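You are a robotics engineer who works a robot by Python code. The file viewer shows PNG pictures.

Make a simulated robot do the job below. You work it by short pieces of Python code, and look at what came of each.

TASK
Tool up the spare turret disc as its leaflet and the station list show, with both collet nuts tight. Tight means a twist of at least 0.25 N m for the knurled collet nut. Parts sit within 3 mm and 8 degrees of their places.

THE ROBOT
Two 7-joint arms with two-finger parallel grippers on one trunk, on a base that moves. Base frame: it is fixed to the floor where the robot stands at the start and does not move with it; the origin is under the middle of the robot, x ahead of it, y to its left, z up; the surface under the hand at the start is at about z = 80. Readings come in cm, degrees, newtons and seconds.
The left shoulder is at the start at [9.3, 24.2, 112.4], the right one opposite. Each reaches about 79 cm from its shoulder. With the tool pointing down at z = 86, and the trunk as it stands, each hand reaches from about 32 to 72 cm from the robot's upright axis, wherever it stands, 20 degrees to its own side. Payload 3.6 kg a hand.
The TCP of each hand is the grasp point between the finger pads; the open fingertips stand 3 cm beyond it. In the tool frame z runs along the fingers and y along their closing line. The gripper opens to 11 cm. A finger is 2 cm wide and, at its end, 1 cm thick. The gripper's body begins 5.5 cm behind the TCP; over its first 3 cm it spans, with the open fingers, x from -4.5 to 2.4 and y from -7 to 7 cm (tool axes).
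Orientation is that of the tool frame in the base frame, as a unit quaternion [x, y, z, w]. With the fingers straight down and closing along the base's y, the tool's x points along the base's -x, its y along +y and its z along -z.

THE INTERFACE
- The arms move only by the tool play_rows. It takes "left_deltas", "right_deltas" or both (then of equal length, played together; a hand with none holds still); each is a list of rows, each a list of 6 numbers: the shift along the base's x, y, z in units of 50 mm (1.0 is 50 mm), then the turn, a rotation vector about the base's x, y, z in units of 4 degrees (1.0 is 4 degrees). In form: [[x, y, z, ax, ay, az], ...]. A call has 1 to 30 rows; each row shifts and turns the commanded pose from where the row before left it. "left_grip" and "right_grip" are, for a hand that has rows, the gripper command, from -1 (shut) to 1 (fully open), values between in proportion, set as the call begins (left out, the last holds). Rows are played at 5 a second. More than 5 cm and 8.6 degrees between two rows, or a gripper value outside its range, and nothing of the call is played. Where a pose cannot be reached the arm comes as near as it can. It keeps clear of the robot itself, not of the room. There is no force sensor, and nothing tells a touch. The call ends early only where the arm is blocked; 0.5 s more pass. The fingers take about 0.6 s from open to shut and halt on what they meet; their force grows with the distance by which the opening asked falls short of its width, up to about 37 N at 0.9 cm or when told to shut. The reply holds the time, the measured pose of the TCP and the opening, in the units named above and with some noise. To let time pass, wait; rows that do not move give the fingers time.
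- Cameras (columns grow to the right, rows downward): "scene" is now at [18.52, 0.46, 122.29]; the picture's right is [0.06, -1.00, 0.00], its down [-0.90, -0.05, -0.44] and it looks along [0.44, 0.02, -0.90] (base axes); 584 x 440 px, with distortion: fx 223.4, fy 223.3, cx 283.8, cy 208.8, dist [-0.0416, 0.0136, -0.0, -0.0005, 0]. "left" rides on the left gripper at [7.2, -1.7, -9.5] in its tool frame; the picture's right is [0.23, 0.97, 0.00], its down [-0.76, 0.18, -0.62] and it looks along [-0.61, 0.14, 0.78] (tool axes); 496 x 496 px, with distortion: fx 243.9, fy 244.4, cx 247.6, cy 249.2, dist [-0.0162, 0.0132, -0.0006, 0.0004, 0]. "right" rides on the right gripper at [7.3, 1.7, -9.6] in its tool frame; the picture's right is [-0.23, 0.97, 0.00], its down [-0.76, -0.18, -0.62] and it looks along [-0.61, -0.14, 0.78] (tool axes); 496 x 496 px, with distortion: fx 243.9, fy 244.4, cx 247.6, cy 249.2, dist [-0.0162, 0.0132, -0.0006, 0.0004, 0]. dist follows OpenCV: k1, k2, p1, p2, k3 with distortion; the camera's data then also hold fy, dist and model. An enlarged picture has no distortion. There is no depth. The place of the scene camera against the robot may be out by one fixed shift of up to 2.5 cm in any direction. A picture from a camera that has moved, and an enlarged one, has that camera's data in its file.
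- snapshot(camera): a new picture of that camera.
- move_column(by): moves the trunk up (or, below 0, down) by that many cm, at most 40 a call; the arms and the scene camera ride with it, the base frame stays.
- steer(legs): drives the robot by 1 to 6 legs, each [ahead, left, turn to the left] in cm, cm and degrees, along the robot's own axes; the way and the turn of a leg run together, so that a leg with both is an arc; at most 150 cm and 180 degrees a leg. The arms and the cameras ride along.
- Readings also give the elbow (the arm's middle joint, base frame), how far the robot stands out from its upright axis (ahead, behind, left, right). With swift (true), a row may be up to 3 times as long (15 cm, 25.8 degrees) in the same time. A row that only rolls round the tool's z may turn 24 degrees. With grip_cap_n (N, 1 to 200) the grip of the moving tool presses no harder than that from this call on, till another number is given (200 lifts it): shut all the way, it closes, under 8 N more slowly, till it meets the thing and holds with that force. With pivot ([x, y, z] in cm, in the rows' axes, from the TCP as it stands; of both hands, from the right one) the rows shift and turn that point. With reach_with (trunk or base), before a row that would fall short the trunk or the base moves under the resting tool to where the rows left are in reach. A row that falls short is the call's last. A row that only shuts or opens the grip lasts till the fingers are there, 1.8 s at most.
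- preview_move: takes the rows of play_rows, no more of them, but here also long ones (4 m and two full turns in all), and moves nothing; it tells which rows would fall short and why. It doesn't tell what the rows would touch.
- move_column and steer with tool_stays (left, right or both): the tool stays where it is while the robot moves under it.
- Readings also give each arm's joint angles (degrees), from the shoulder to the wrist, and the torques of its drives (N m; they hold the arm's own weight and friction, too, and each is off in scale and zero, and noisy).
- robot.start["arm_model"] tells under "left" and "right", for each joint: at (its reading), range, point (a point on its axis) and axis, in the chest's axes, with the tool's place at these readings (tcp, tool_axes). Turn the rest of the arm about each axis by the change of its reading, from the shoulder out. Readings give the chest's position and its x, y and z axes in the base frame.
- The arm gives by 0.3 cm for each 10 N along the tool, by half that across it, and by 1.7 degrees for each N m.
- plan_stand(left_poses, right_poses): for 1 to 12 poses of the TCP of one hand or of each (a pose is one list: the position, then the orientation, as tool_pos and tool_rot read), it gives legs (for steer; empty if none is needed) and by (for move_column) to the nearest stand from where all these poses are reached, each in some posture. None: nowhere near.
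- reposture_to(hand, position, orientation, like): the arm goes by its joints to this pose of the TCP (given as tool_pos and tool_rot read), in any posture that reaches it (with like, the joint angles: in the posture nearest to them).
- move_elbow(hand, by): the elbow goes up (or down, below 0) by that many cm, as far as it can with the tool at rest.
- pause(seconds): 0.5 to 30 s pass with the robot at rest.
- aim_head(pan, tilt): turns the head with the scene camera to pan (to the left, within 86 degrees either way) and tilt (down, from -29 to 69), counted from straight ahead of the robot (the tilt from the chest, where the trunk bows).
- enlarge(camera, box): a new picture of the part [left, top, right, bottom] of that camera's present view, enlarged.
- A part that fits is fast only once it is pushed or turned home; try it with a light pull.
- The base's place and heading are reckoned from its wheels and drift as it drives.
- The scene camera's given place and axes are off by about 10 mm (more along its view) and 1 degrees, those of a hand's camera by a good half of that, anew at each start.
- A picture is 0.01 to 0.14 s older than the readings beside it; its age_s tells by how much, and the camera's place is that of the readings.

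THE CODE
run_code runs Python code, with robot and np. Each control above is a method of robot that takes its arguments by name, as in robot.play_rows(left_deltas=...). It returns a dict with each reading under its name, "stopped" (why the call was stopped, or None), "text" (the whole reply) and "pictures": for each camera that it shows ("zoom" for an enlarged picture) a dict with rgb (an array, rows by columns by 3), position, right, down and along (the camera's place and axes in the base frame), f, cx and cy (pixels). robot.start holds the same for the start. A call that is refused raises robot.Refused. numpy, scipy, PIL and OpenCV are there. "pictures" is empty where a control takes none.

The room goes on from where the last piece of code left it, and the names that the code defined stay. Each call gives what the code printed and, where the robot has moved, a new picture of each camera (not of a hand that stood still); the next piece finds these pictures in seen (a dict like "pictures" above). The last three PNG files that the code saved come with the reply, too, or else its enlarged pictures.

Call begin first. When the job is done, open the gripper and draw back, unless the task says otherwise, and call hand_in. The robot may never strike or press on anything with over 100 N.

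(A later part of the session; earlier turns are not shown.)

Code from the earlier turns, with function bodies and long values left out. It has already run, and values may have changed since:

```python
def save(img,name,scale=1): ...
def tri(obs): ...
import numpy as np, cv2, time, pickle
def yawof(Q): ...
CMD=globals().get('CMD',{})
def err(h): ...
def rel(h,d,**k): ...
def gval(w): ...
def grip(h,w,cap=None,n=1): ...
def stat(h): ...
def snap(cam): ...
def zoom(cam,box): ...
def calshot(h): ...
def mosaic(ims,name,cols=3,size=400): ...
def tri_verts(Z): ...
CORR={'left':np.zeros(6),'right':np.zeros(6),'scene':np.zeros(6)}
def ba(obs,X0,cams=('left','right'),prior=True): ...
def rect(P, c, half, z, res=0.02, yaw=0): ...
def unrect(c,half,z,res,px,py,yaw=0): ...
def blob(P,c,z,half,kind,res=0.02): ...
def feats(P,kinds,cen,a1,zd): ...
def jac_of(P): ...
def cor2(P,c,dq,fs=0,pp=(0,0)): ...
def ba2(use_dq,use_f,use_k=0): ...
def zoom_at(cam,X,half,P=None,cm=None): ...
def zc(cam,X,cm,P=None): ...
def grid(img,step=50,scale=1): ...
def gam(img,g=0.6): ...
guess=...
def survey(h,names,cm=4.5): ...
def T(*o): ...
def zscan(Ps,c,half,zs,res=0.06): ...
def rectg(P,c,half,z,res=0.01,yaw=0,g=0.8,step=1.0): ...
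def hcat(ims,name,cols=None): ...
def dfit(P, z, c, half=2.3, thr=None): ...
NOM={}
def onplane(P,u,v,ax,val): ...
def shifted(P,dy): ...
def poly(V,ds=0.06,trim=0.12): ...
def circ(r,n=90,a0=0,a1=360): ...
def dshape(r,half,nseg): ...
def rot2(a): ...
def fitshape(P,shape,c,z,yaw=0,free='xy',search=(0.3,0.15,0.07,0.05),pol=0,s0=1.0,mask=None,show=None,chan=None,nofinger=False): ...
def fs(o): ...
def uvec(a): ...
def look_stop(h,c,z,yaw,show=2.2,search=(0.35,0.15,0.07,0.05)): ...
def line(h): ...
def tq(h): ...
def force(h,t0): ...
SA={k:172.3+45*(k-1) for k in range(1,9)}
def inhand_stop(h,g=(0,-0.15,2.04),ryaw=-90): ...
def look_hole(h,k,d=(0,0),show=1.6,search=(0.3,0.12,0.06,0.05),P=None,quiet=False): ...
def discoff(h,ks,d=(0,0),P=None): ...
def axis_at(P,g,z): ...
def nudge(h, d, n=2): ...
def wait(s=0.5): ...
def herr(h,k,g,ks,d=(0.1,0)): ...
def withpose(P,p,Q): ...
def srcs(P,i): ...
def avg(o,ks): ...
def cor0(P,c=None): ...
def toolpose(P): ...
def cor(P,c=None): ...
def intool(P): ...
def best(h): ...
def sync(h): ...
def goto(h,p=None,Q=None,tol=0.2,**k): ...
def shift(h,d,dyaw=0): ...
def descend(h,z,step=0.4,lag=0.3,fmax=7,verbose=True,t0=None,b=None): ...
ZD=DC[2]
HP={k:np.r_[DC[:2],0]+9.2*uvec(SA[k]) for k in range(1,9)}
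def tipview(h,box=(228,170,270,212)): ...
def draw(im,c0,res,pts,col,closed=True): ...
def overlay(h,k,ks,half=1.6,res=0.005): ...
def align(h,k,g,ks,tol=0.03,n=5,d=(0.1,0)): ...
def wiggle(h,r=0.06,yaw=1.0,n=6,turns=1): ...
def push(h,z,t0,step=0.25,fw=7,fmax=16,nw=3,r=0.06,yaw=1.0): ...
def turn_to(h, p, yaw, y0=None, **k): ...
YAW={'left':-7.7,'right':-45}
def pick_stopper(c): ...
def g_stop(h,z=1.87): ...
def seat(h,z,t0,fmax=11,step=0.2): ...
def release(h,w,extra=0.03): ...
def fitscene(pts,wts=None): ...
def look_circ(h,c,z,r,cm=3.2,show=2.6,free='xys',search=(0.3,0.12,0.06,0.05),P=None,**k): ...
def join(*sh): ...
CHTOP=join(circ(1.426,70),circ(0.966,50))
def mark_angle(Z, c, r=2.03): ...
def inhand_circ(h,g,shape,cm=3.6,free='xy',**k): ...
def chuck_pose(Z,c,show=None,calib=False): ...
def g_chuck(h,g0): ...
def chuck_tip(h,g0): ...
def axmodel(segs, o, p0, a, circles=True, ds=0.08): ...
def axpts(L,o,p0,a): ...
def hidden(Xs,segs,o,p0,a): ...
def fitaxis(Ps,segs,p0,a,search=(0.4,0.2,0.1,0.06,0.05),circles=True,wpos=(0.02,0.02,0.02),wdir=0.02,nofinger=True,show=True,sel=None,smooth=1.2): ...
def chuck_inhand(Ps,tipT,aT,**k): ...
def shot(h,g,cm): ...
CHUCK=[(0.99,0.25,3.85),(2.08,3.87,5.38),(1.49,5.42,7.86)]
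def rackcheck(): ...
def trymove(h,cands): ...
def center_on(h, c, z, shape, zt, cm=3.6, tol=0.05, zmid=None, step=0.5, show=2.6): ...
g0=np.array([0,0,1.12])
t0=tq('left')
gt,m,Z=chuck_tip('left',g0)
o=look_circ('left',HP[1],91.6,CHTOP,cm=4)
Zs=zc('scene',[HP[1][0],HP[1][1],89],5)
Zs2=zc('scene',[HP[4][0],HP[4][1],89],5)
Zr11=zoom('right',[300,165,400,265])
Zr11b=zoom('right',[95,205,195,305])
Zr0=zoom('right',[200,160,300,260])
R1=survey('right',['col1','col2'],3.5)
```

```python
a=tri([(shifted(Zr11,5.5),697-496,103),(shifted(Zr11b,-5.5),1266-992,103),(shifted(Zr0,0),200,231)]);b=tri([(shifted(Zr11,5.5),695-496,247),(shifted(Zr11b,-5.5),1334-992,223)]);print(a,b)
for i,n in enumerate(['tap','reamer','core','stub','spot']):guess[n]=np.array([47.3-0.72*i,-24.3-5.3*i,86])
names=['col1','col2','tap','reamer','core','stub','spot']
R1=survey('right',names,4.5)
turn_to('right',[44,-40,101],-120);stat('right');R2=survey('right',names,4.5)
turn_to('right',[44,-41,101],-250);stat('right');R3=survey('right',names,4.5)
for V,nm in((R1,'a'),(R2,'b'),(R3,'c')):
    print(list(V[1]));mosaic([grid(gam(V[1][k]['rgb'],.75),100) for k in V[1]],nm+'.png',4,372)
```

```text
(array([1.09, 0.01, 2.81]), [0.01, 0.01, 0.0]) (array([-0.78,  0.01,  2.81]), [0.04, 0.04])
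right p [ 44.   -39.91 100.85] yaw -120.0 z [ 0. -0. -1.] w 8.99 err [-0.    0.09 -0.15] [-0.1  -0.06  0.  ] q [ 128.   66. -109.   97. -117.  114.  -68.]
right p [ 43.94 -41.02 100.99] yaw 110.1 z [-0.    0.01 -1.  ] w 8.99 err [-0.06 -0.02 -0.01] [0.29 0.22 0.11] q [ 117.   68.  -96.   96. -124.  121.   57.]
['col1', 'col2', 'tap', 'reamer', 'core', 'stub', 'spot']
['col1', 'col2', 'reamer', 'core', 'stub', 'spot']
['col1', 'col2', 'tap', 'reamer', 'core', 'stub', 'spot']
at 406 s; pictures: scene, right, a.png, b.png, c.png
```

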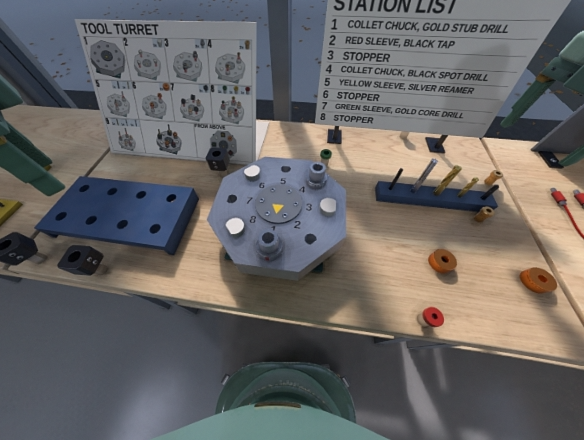

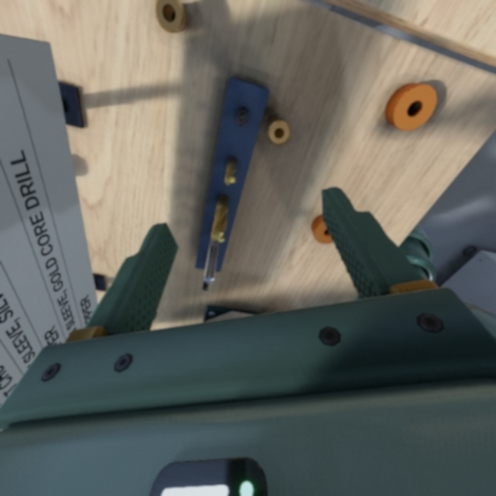

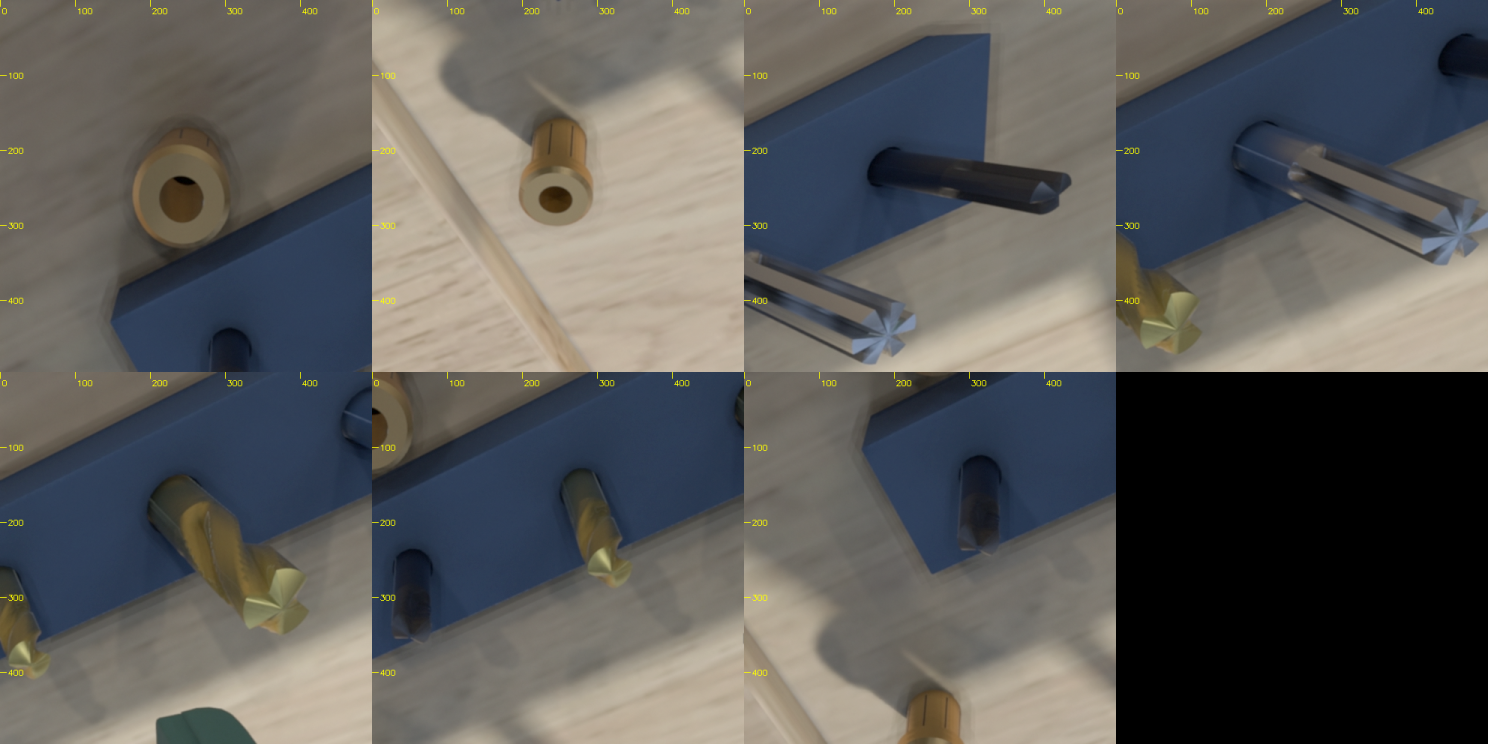

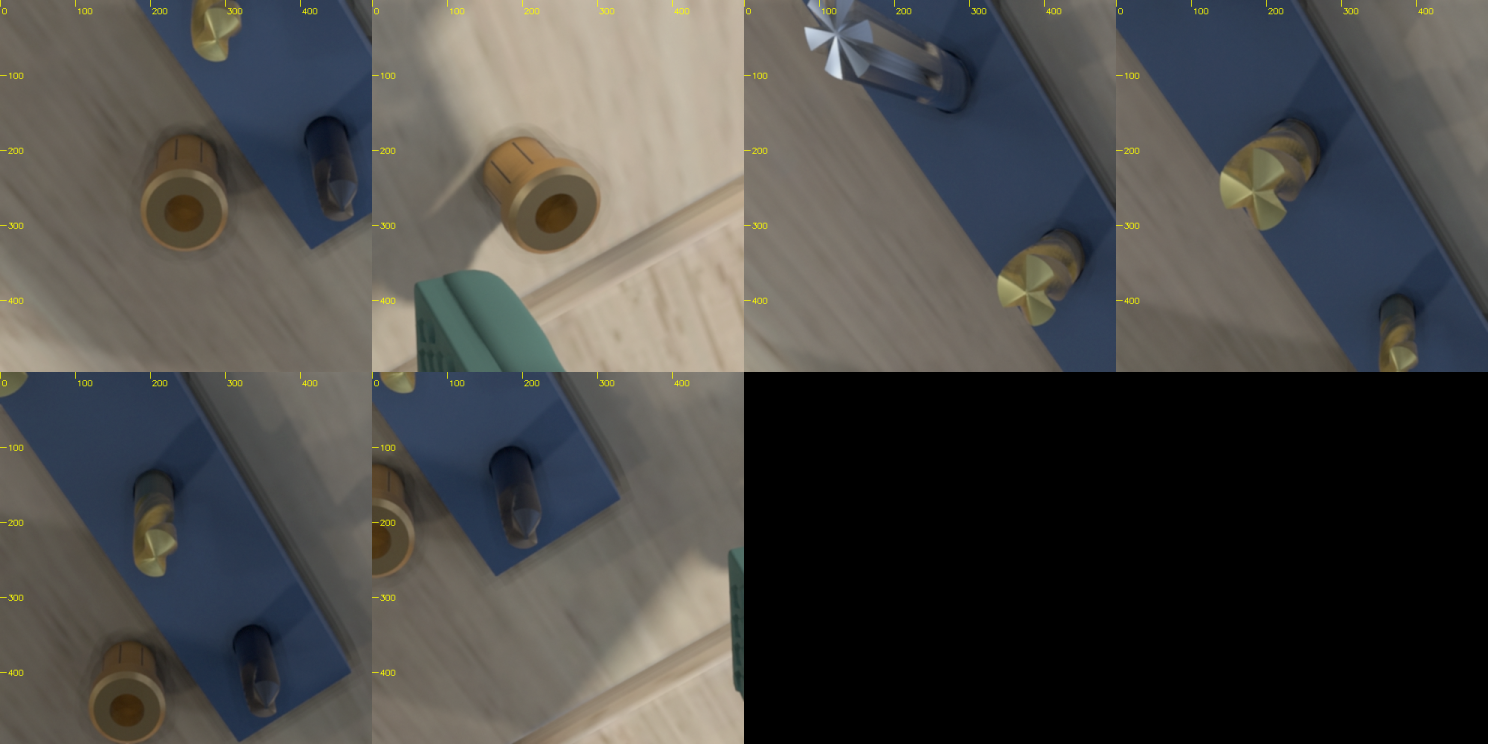

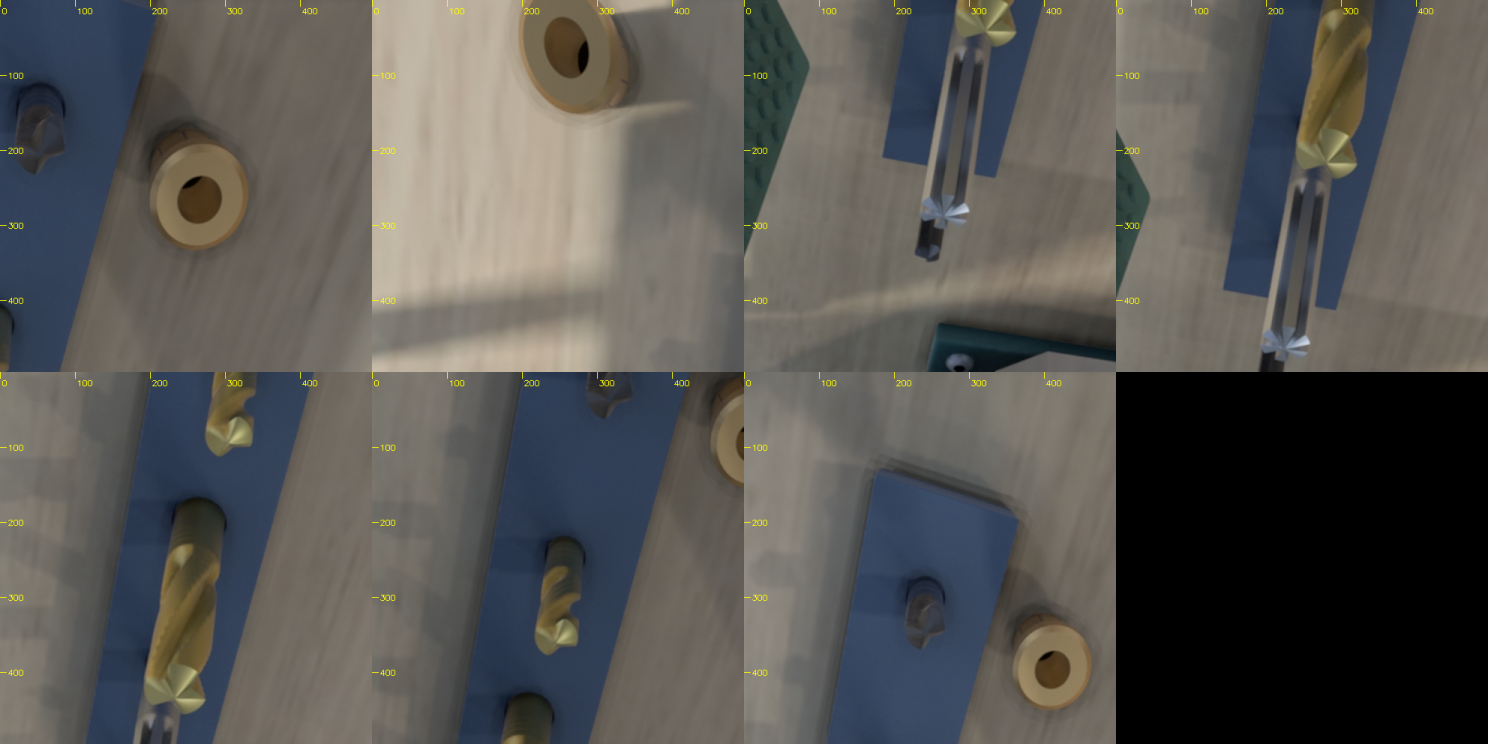

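```python
CORR['right'][:3]+=NOM['right'][1].T@np.array([-0.155+0.05,-0.01,0])
k=4/3;r1,r2,r3=R1[1],R2[1],R3[1]
def Tk(*o): return T(*[(P,(u%372)*k,(v%372)*k) for P,u,v in o])
res={}
res['col1']=Tk((r1['col1'],181,199),(r2['col1'],184,212),(r3['col1'],199,199))
res['col2']=Tk((r1['col2'],556,199),(r2['col2'],556,213),(r3['col2'],566,47))
res['tap']=Tk((r1['tap'],1047,190),(r3['tap'],929,252))
res['reamer']=Tk((r1['reamer'],1459,233),(r2['reamer'],837,37),(r3['tap'],945,213))
res['core']=Tk((r1['core'],281,606),(r2['core'],1253,192),(r3['core'],173,698))
res['stub']=Tk((r1['stub'],610,568),(r2['stub'],155,558),(r3['stub'],557,638))
res['spot']=Tk((r1['spot'],980,545),(r2['spot'],526,537),(r3['spot'],927,638))
res['rackA']=Tk((r1['spot'],862,451),(r2['spot'],496,575),(r3['spot'],1018,520))
res['rackB']=Tk((r1['spot'],932,573),(r2['spot'],620,499),(r3['spot'],875,474))
for n in res:print(n,res[n])
ims=[]
for n in('col1','col2'):
    for V in(r1,r2):
        o=fitshape(V[n],circ(0.53),res[n][0],res[n][0][2],0,'xys',search=(.2,.1,.05),show=1.6);o2=fitshape(V[n],circ(1.0),res[n][0],res[n][0][2],0,'xys',search=(.12,.08,.05));print(fs(o),fs(o2));ims.append(o['im'])
zr=(res['rackA'][0][2]+res['rackB'][0][2])/2
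for n,V in(('tap',r1),('reamer',r1),('core',r2),('stub',r2),('spot',r2)):ims.append(rectg(V[n],res[n][0],1.6,zr,0.008,step=.5))
hcat(ims,'a.png',4)
Zs=zc('scene',[46,-44,83],9);save(Zs['rgb'],'b.png',1.5)
```

```text
col1 (array([ 40.59, -42.84,  83.67]), [0.01, 0.01, 0.01])
col2 (array([ 51.02, -50.32,  83.71]), [0.02, 0.01, 0.01])
tap (array([ 46.99, -24.53,  88.94]), [0.03, 0.03])
reamer (array([ 46.36, -29.41,  92.06]), [0.03, 0.02, 0.02])
core (array([ 45.72, -34.27,  91.08]), [0.04, 0.01, 0.04])
stub (array([ 45.03, -39.19,  88.48]), [0.03, 0.03, 0.01])
spot (array([ 44.36, -43.98,  87.36]), [0.03, 0.07, 0.04])
rackA (array([ 42.17, -46.2 ,  82.94]), [0.03, 0.02, 0.03])
rackB (array([ 46.01, -46.73,  82.89]), [0.02, 0.02, 0.02])
c [ 40.61 -42.84  83.67] yaw 0.0 s 0.957 inl 1.00 c3 [ 40.83 -43.06  82.48] c [ 40.6  -42.83  83.67] yaw 0.0 s 0.988 inl 1.00 c3 [ 40.67 -42.9   83.34]
c [ 40.57 -42.86  83.67] yaw 0.0 s 0.962 inl 1.00 c3 [ 40.23 -43.19  82.62] c [ 40.57 -42.86  83.67] yaw 0.0 s 0.981 inl 1.00 c3 [ 40.4  -43.03  83.14]
c [ 51.02 -50.33  83.71] yaw 0.0 s 0.936 inl 1.00 c3 [ 52.07 -51.18  81.89] c [ 51.03 -50.35  83.71] yaw 0.0 s 1.007 inl 0.80 c3 [ 50.92 -50.26  83.91]
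c [ 51.01 -50.34  83.71] yaw 0.0 s 0.957 inl 1.00 c3 [ 51.09 -51.06  82.51] c [ 51.01 -50.34  83.71] yaw 0.0 s 0.982 inl 1.00 c3 [ 51.04 -50.64  83.21]
at 406 s; pictures: a.png, b.png
```

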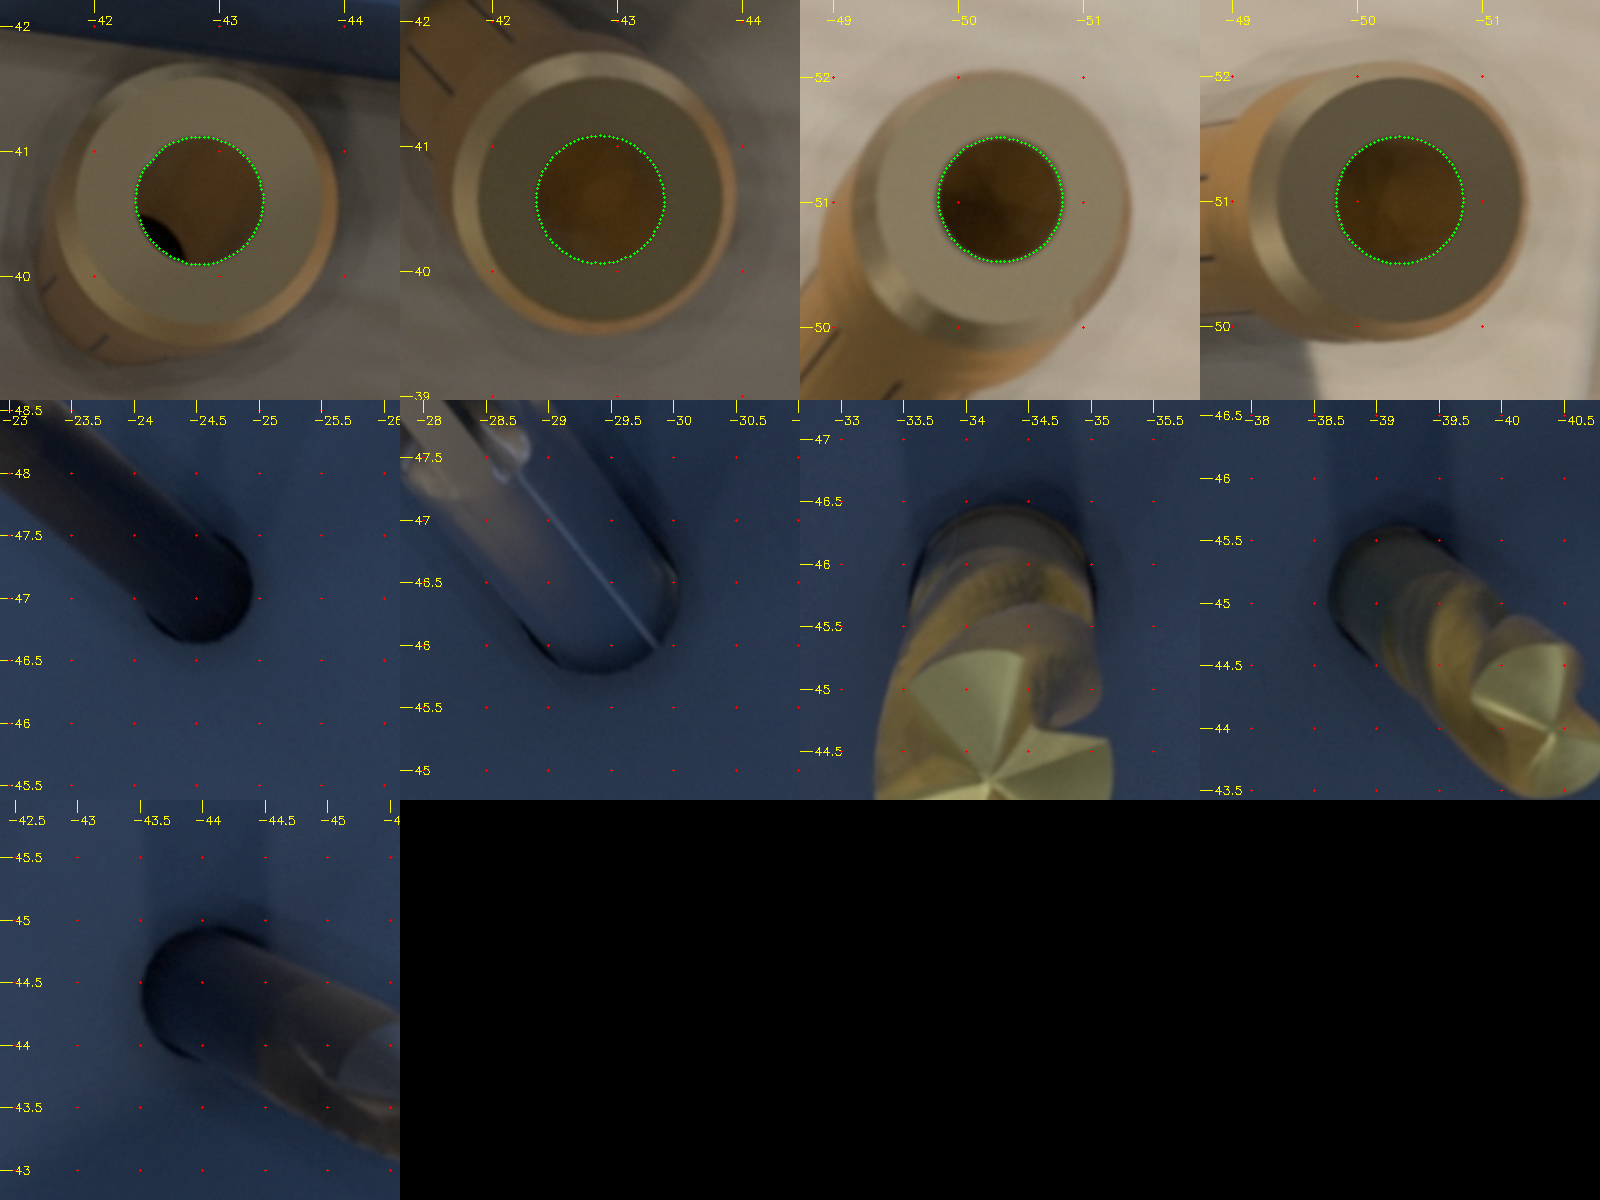

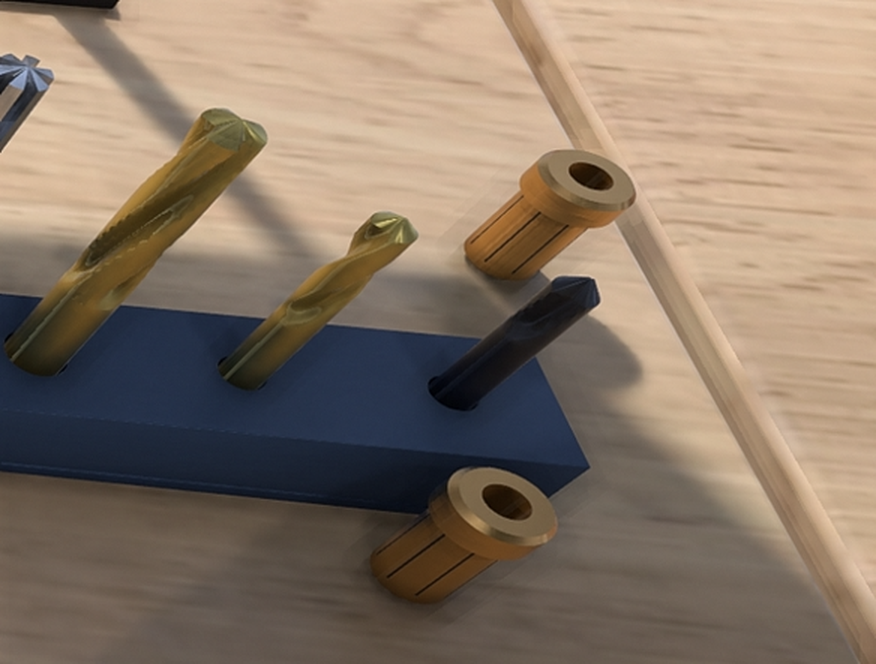

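```python
POS={n:res[n][0] for n in res}
COLTOP=join(circ(0.985,70),circ(0.508,50))
c=POS['col1'];turn_to('right',[c[0],c[1],97],-187.7,grip=gval(4.2));goto('right',[c[0],c[1],89.5],v=1.5);stat('right')
o=look_circ('right',c,83.68,COLTOP,cm=3,show=1.6)
o=center_on('right',o['c'],83.68,COLTOP,85.85,cm=3,show=1.6)
o2=look_circ('right',o['c'],83.68,COLTOP,cm=3,show=1.6)
Zs=zc('scene',c,6);hcat([o['im'],gam(o['Z']['rgb'],.7),Zs['rgb']],'a.png')
```

```text
right p [ 40.48 -42.75  89.52] yaw 172.3 z [-0.  0. -1.] w 4.21 err [-0.11  0.09  0.02] [0.02 0.23 0.02] q [ 106.   75. -101.  104. -121.   99.    5.]
c [ 40.62 -42.95  83.68] yaw 0.0 s 0.996 inl 1.00 c3 [ 40.59 -42.94  83.62] tool [0.17 0.13 5.81] tool3 [0.15 0.12 5.87]
c [ 40.62 -42.95  83.68] yaw 0.0 s 1.000 inl 1.00 c3 [ 40.62 -42.95  83.68] tool [0.18 0.13 5.81] tool3 [0.18 0.13 5.81]
cmd 85.85 z 85.78 lag -0.04 F [-1. -1.  2.]
free
c [ 40.68 -42.92  83.68] yaw 0.0 s 1.000 inl 1.00 c3 [ 40.68 -42.92  83.68] tool [-0.06 -0.1   2.13] tool3 [-0.06 -0.1   2.13]
c [ 40.67 -42.88  83.68] yaw 0.0 s 1.000 inl 1.00 c3 [ 40.67 -42.88  83.68] tool [0.02 0.01 2.09] tool3 [0.02 0.01 2.09]
c [ 40.68 -42.88  83.68] yaw 0.0 s 0.987 inl 1.00 c3 [ 40.58 -42.84  83.52] tool [0.02 0.01 2.09] tool3 [-0.08 -0.01  2.24]
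at 413 s; pictures: scene, right, a.png
```

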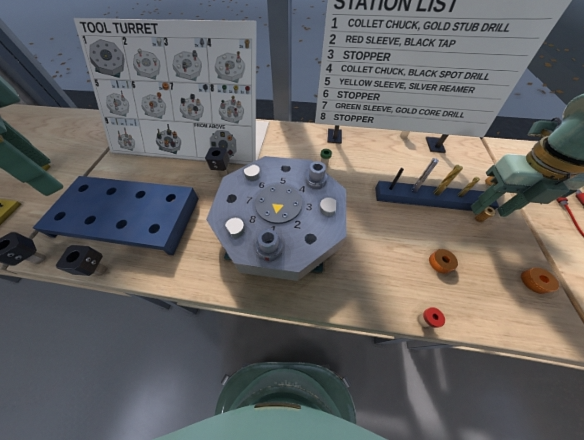

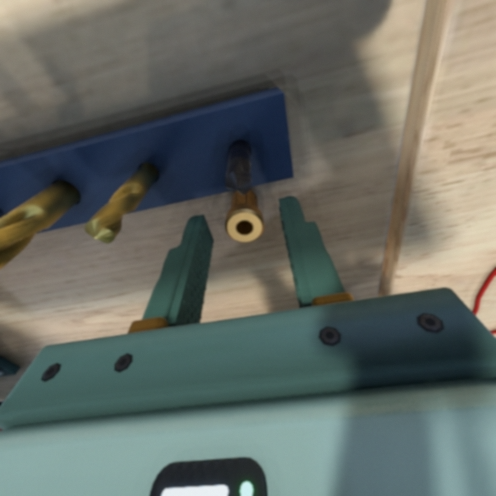

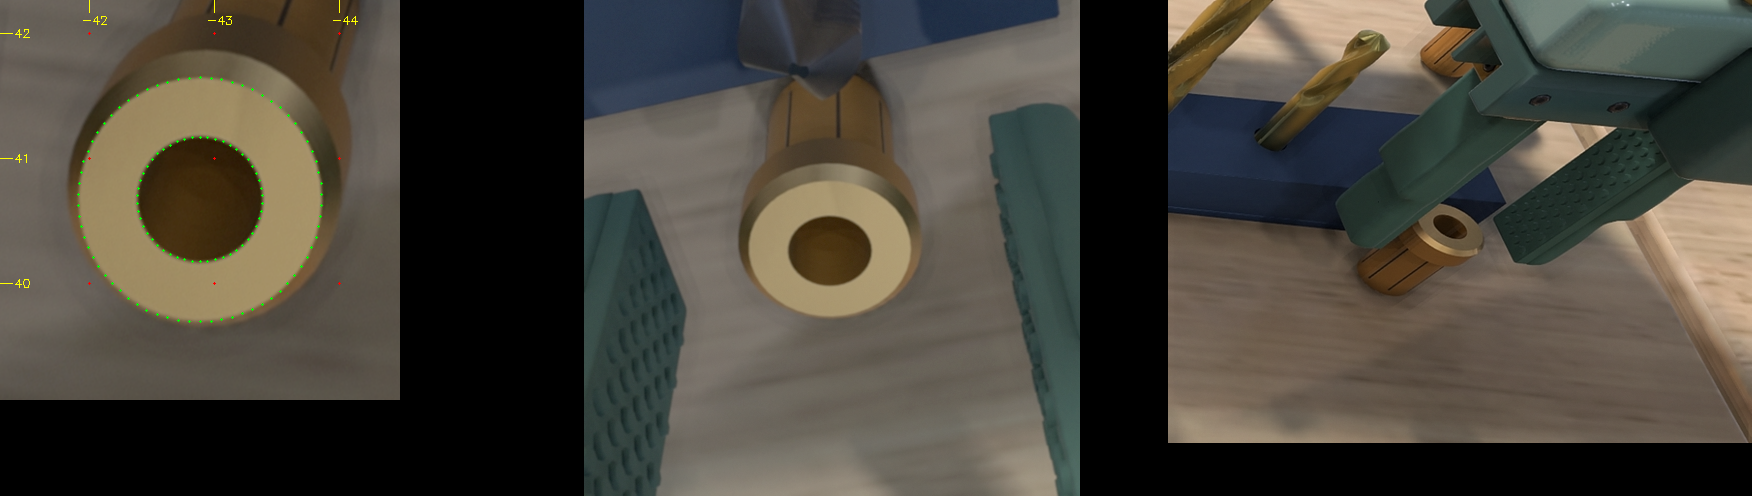

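```python
shift('right',[-0.04,0.02,-0.2]);o=look_circ('right',o['c'],83.62,COLTOP,cm=3,show=1.6)
print(grip('right',0,cap=14));g0=o['tool3']
o1=inhand_circ('right',g0,COLTOP,cm=3,free='xys',show=1.6)
rel('right',[0,0,2],v=0.7);rel('right',[0,0,13.5],v=2)
turn_to('right',[HP[4][0],HP[4][1],101],-100,v=2);stat('right')
o2=inhand_circ('right',g0,COLTOP,cm=3,free='xys',show=1.6)
oc=look_circ('right',HP[4],91.57,CHTOP,cm=3.5)
Zs=zc('scene',[HP[4][0],HP[4][1],95],6);hcat([gam(o2['Z']['rgb'],.7),oc['im'],Zs['rgb']],'a.png')
```

```text
c [ 40.7  -42.95  83.62] yaw 0.0 s 0.991 inl 1.00 c3 [ 40.63 -42.92  83.51] tool [ 0.03 -0.02  1.97] tool3 [-0.04 -0.03  2.08]
2.21
c [ 40.62 -42.9   83.47] yaw 0.0 s 1.000 inl 0.98 c3 [ 40.62 -42.9   83.47] tool [-0.06 -0.    2.08] tool3 [-0.06 -0.    2.07]
right p [ 45.08  -6.69 100.75] yaw -99.8 z [ 0. -0. -1.] w 2.21 err [ 0.03  0.15 -0.25] [-0.25 -0.06  0.18] q [ 118.   21.  -97.   93. -109.  107.  -44.]
c [45.   -6.8  98.76] yaw 0.0 s 0.998 inl 0.84 c3 [44.99 -6.82 98.73] tool [-0.06 -0.    2.08] tool3 [-0.08 -0.01  2.1 ]
c [44.92 -6.9  91.57] yaw 0.0 s 1.038 inl 0.67 c3 [45.03 -6.65 92.24] tool [-0.15 -0.08  9.27] tool3 [ 0.12 -0.01  8.59]
at 425 s; pictures: scene, right, a.png
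```

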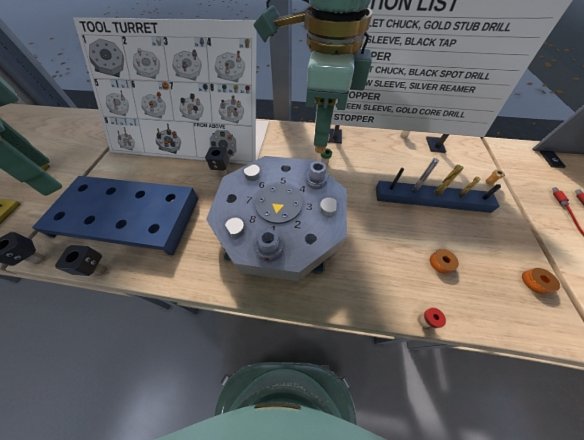

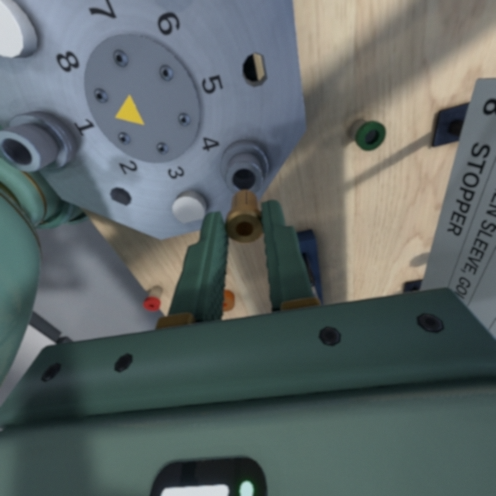

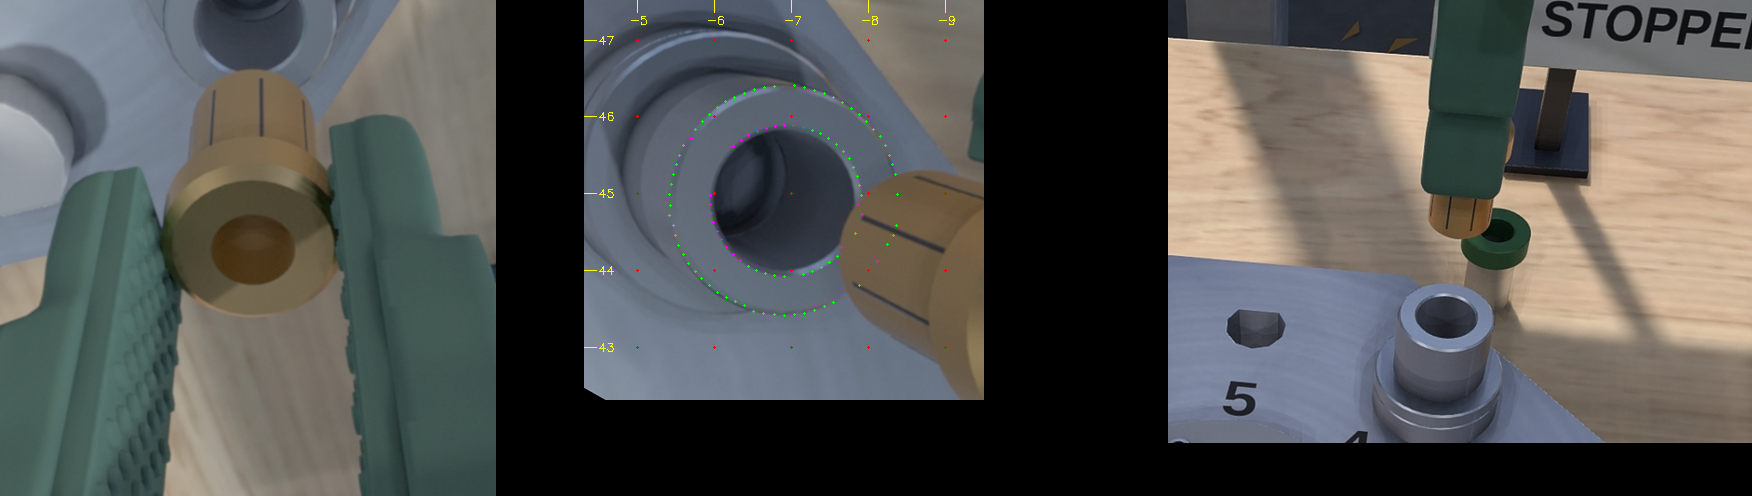

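```python
lib=r'''
def lat(P,X_):
    d=np.array(X_)[:2]-cor(P)['position'][:2];d/=np.linalg.norm(d);return np.array([d[1],-d[0]])
def twoview(h,segs,tipT,aT,tsegs,tpos,cm_h=3.5,cm_s=5,scene=True,tfit=None,wd=0.25,zoff=1.0,other=None):
    # lateral offsets of the held part's tip to a vertical target, from the hand camera and a second camera
    P=snap(h);tp,tR=toolpose(P);tip=tp+tR@tipT;a=tR@aT;rows=[];rhs=[];ims=[]
    ztop=tpos[2]+tsegs[-1][2];mid=np.r_[tpos[:2],ztop]
    Zh=zc(h,(tip+mid)/2+[0,0,zoff],cm_h,P);Z2=zc(other or 'scene',(tip+mid)/2+[0,0,0.3],cm_s) if scene else None
    out={}
    for Z,nm in((Zh,'hand'),(Z2,'second')):
        if Z is None:continue
        sr=(0.12,0.08,0.05,0.04) if nm=='hand' else (0.35,0.2,0.1,0.06,0.05)
        fp=fitaxis([Z],segs,tip,a,search=sr,wpos=(.08,.08,.08),wdir=0.5 if nm=='hand' else 0.6)
        Q=cor(Z)
        def sel(L,Xs,P_): return ~hidden(Xs,[(r+.08,s0-.08,s1) for r,s0,s1 in segs],Q['position'],fp['p'],fp['a'])
        sh=(fp['p']-tip)*[1,1,1] if nm!='hand' else 0
        ft=fitaxis([Z],tsegs,np.array(tpos,float),[0,0,1],search=(0.3,0.2,0.1,0.06,0.05),wpos=(.05,.05,.15),wdir=5,sel=sel)
        e=(ft['p']+ft['a']*tsegs[-1][2]-fp['p']);n=lat(Z,tip);rows.append(n);rhs.append(n@e[:2])
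        if nm=='hand':m=np.array([-n[1],n[0]]);rows.append(m*wd);rhs.append(wd*m@e[:2]);out['tipT']=tR.T@(fp['p']-tp);out['aT']=tR.T@fp['a']
        print(' ',nm,'e',e,'lat %.3f'%(n@e[:2]),'tilt',np.degrees(fp['a'][:2]),'inl',fp['inl'],ft['inl'])
        im=fp['ims'][0];k=(ft['ims'][0]!=gam(Z['rgb'],.7)).any(2);im[k]=ft['ims'][0][k];ims.append(im)
    out['e']=np.linalg.lstsq(np.array(rows),np.array(rhs),rcond=None)[0];out['ims']=ims;print('e',out['e']);return out
'''
open('lib9.py','w').write(lib);exec(lib)
COLLET=[(0.89,0.12,2.7),(1.14,2.72,3.48),(0.985,3.6,3.62)]
CHS=[(2.08,0.05,1.6),(1.49,1.65,4.1)]
tipT=np.array([-0.07,0,2.09+3.62]);aT=np.array([0,0,-1.])
rel('right',[0,0,91.57+0.55+tipT[2]-CMD['right'][0][2]],v=1.0)
o=twoview('right',COLLET,tipT,aT,CHS,np.r_[HP[4][:2],ZD]);hcat(o['ims'],'a.png')
```

```text
hand e [-0.01  0.18 -0.26] lat 0.079 tilt [0.5  1.66] inl [(195, 196)] [(246, 273)]
  second e [-0.28  0.09 -0.5 ] lat -0.035 tilt [-0.69 -0.29] inl [(44, 45)] [(230, 319)]
e [-0.06  0.05]
at 427 s; pictures: scene, right, a.png
```

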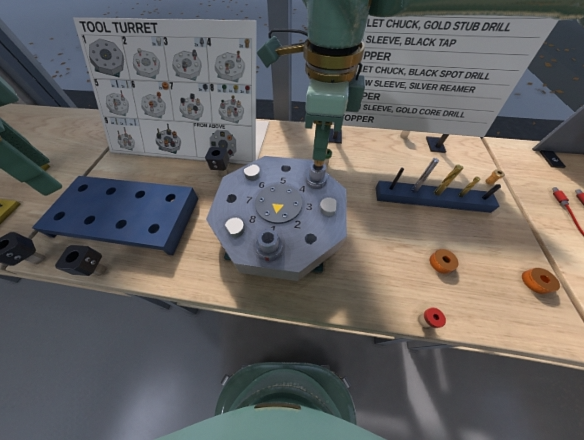

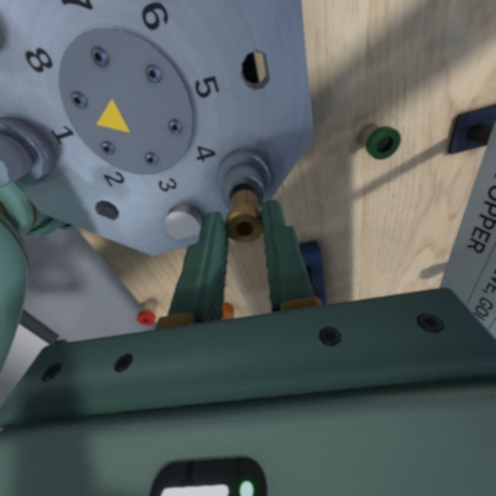

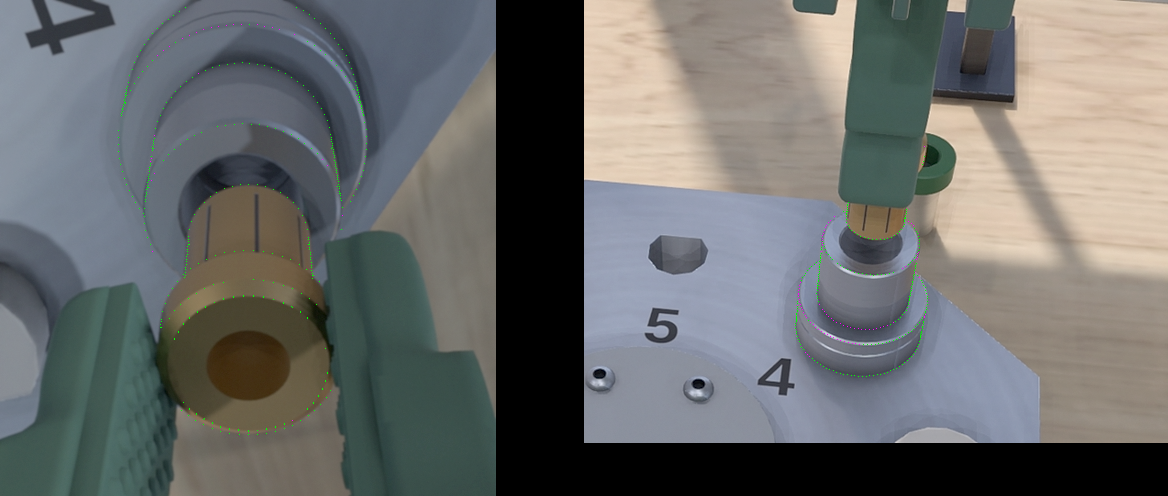

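```python
shift('right',o['e']);o=twoview('right',COLLET,tipT,aT,CHS,np.r_[HP[4][:2],ZD])
if np.linalg.norm(o['e'])>0.04:shift('right',o['e']*.8)
t0=tq('right');ok=push('right',94.9,t0,step=0.25,fw=4.5,fmax=8,nw=2,r=0.06,yaw=0)
Zh_=shot('right',[0,0,4],3.5);Zs=zc('scene',[HP[4][0],HP[4][1],92],5);hcat([gam(Zh_['rgb'],.7),Zs['rgb']],'a.png')
```

```text
hand e [ 0.07  0.11 -0.2 ] lat -0.019 tilt [0.38 1.35] inl [(193, 194)] [(246, 280)]
  second e [ 0.08 -0.03 -0.71] lat 0.014 tilt [-0.5  -0.21] inl [(41, 42)] [(223, 324)]
e [ 0.02 -0.01]
cmd 97.83 z 97.93 F [0. 0. 0.] M [0. 0. 0.]
cmd 97.58 z 97.69 F [ 0.  2. -1.] M [-0.48 -0.11  0.03]
cmd 97.33 z 97.53 F [ 1.  1. -0.] M [-0.42 -0.05  0.01]
cmd 97.08 z 97.14 F [ 0.  2. -0.] M [-0.44 -0.05  0.01]
cmd 96.83 z 96.76 F [1. 2. 1.] M [-0.45  0.34  0.08]
cmd 96.58 z 96.55 F [ 3.  3. -1.] M [-0.72  0.39  0.05]
cmd 96.33 z 96.25 F [3. 2. 0.] M [-0.7   0.28  0.08]
cmd 96.08 z 96.00 F [0. 0. 1.] M [-0.26  0.06  0.05]
cmd 95.83 z 95.83 F [ 0.  3. -1.] M [-0.73  0.22  0.01]
cmd 95.58 z 95.56 F [ 2.  2. -0.] M [-0.49  0.26  0.03]
cmd 95.33 z 95.31 F [2. 3. 0.] M [-0.72  0.25  0.01]
cmd 95.08 z 95.08 F [1. 1. 1.] M [-0.55  0.03  0.03]
cmd 94.90 z 94.94 F [3. 1. 3.] M [-0.53  0.31  0.08]
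at 437 s; pictures: scene, right, a.png
```

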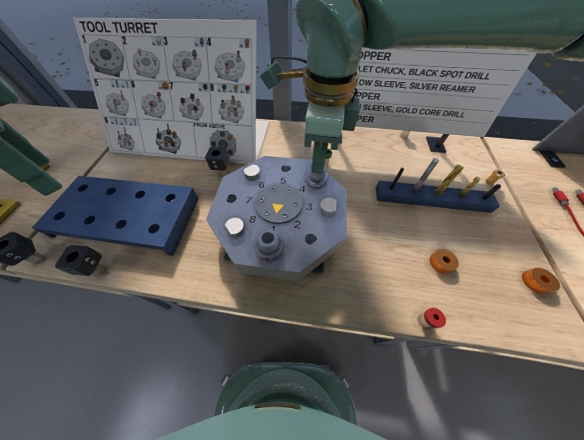

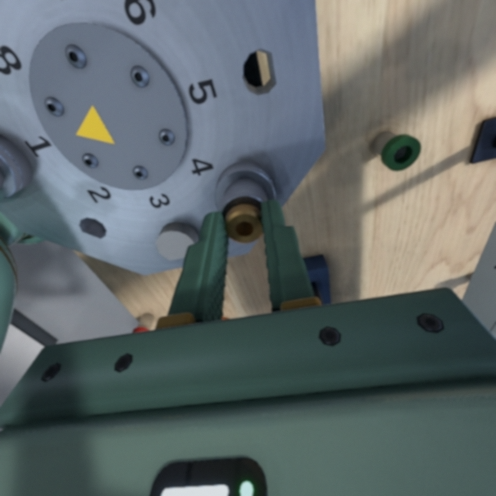

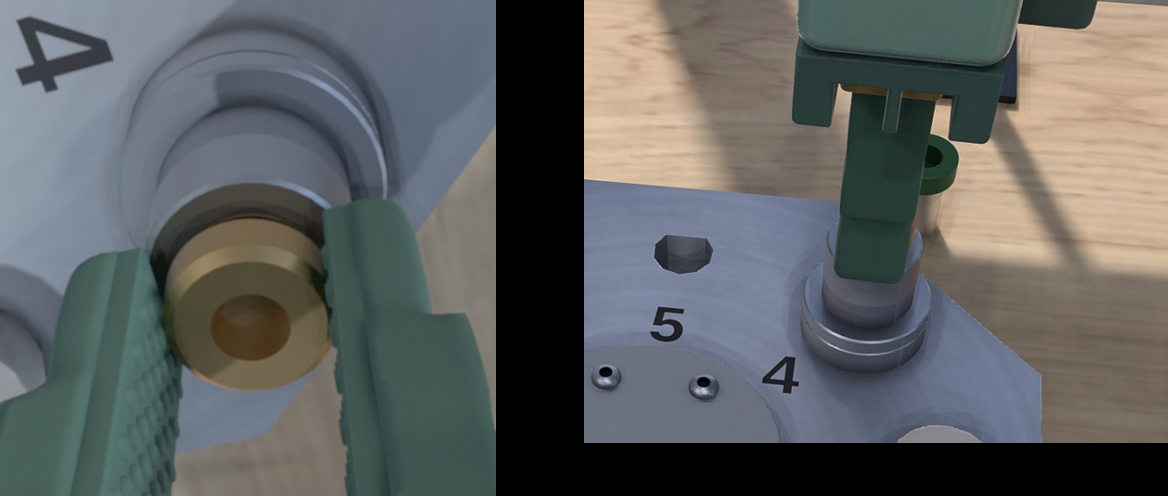

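```python
seat('right',94.0,t0,fmax=7,step=0.15);release('right',4.2);rel('right',[0,0,4],v=1.5)
oc=look_circ('right',HP[4],92.5,COLTOP,cm=3.5,show=1.6);print(oc['c3']-HP[4])
Zs=zc('scene',[HP[4][0],HP[4][1],91],4)
rel('right',[0,0,3],v=2)
c=POS['col2'];turn_to('right',[46,-42,101],-100);turn_to('right',[c[0],c[1],97],-100);goto('right',[c[0],c[1],89.5],v=1.5);stat('right')
o=look_circ('right',c,83.65,COLTOP,cm=3,show=1.6)
hcat([gam(oc['Z']['rgb'],.7),Zs['rgb'],o['im']],'a.png')
```

```text
cmd 94.90 z 94.94 F [3. 1. 3.] M [-0.53  0.31  0.08]
cmd 94.75 z 94.80 F [3. 0. 1.] M [-0.42  0.36  0.11]
cmd 94.60 z 94.66 F [ 4.  1. -0.] M [-0.52  0.35  0.09]
cmd 94.45 z 94.62 F [3. 0. 4.] M [-0.52  0.14  0.03]
cmd 94.30 z 94.60 F [2. 0. 6.] M [-0.46  0.35  0.07]
cmd 94.15 z 94.60 F [ 3. -1. 11.] M [-0.46 -0.14  0.1 ]
c [44.87 -6.9  92.5 ] yaw 0.0 s 1.003 inl 0.82 c3 [44.88 -6.88 92.54] tool [-0.01 -0.02  6.08] tool3 [ 0.01 -0.01  6.04]
[-0.17 -0.04 92.54]
right p [ 51.01 -50.33  89.53] yaw -100.0 z [-0.  0. -1.] w 4.2 err [-0.01 -0.01  0.03] [0.01 0.16 0.02] q [ 110.   58. -111.   63. -108.   95. -105.]
c [ 51.11 -50.46  83.65] yaw 0.0 s 0.994 inl 1.00 c3 [ 51.09 -50.5   83.56] tool [-0.02  0.2   5.82] tool3 [-0.07  0.19  5.91]
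at 453 s; pictures: scene, right, a.png
```

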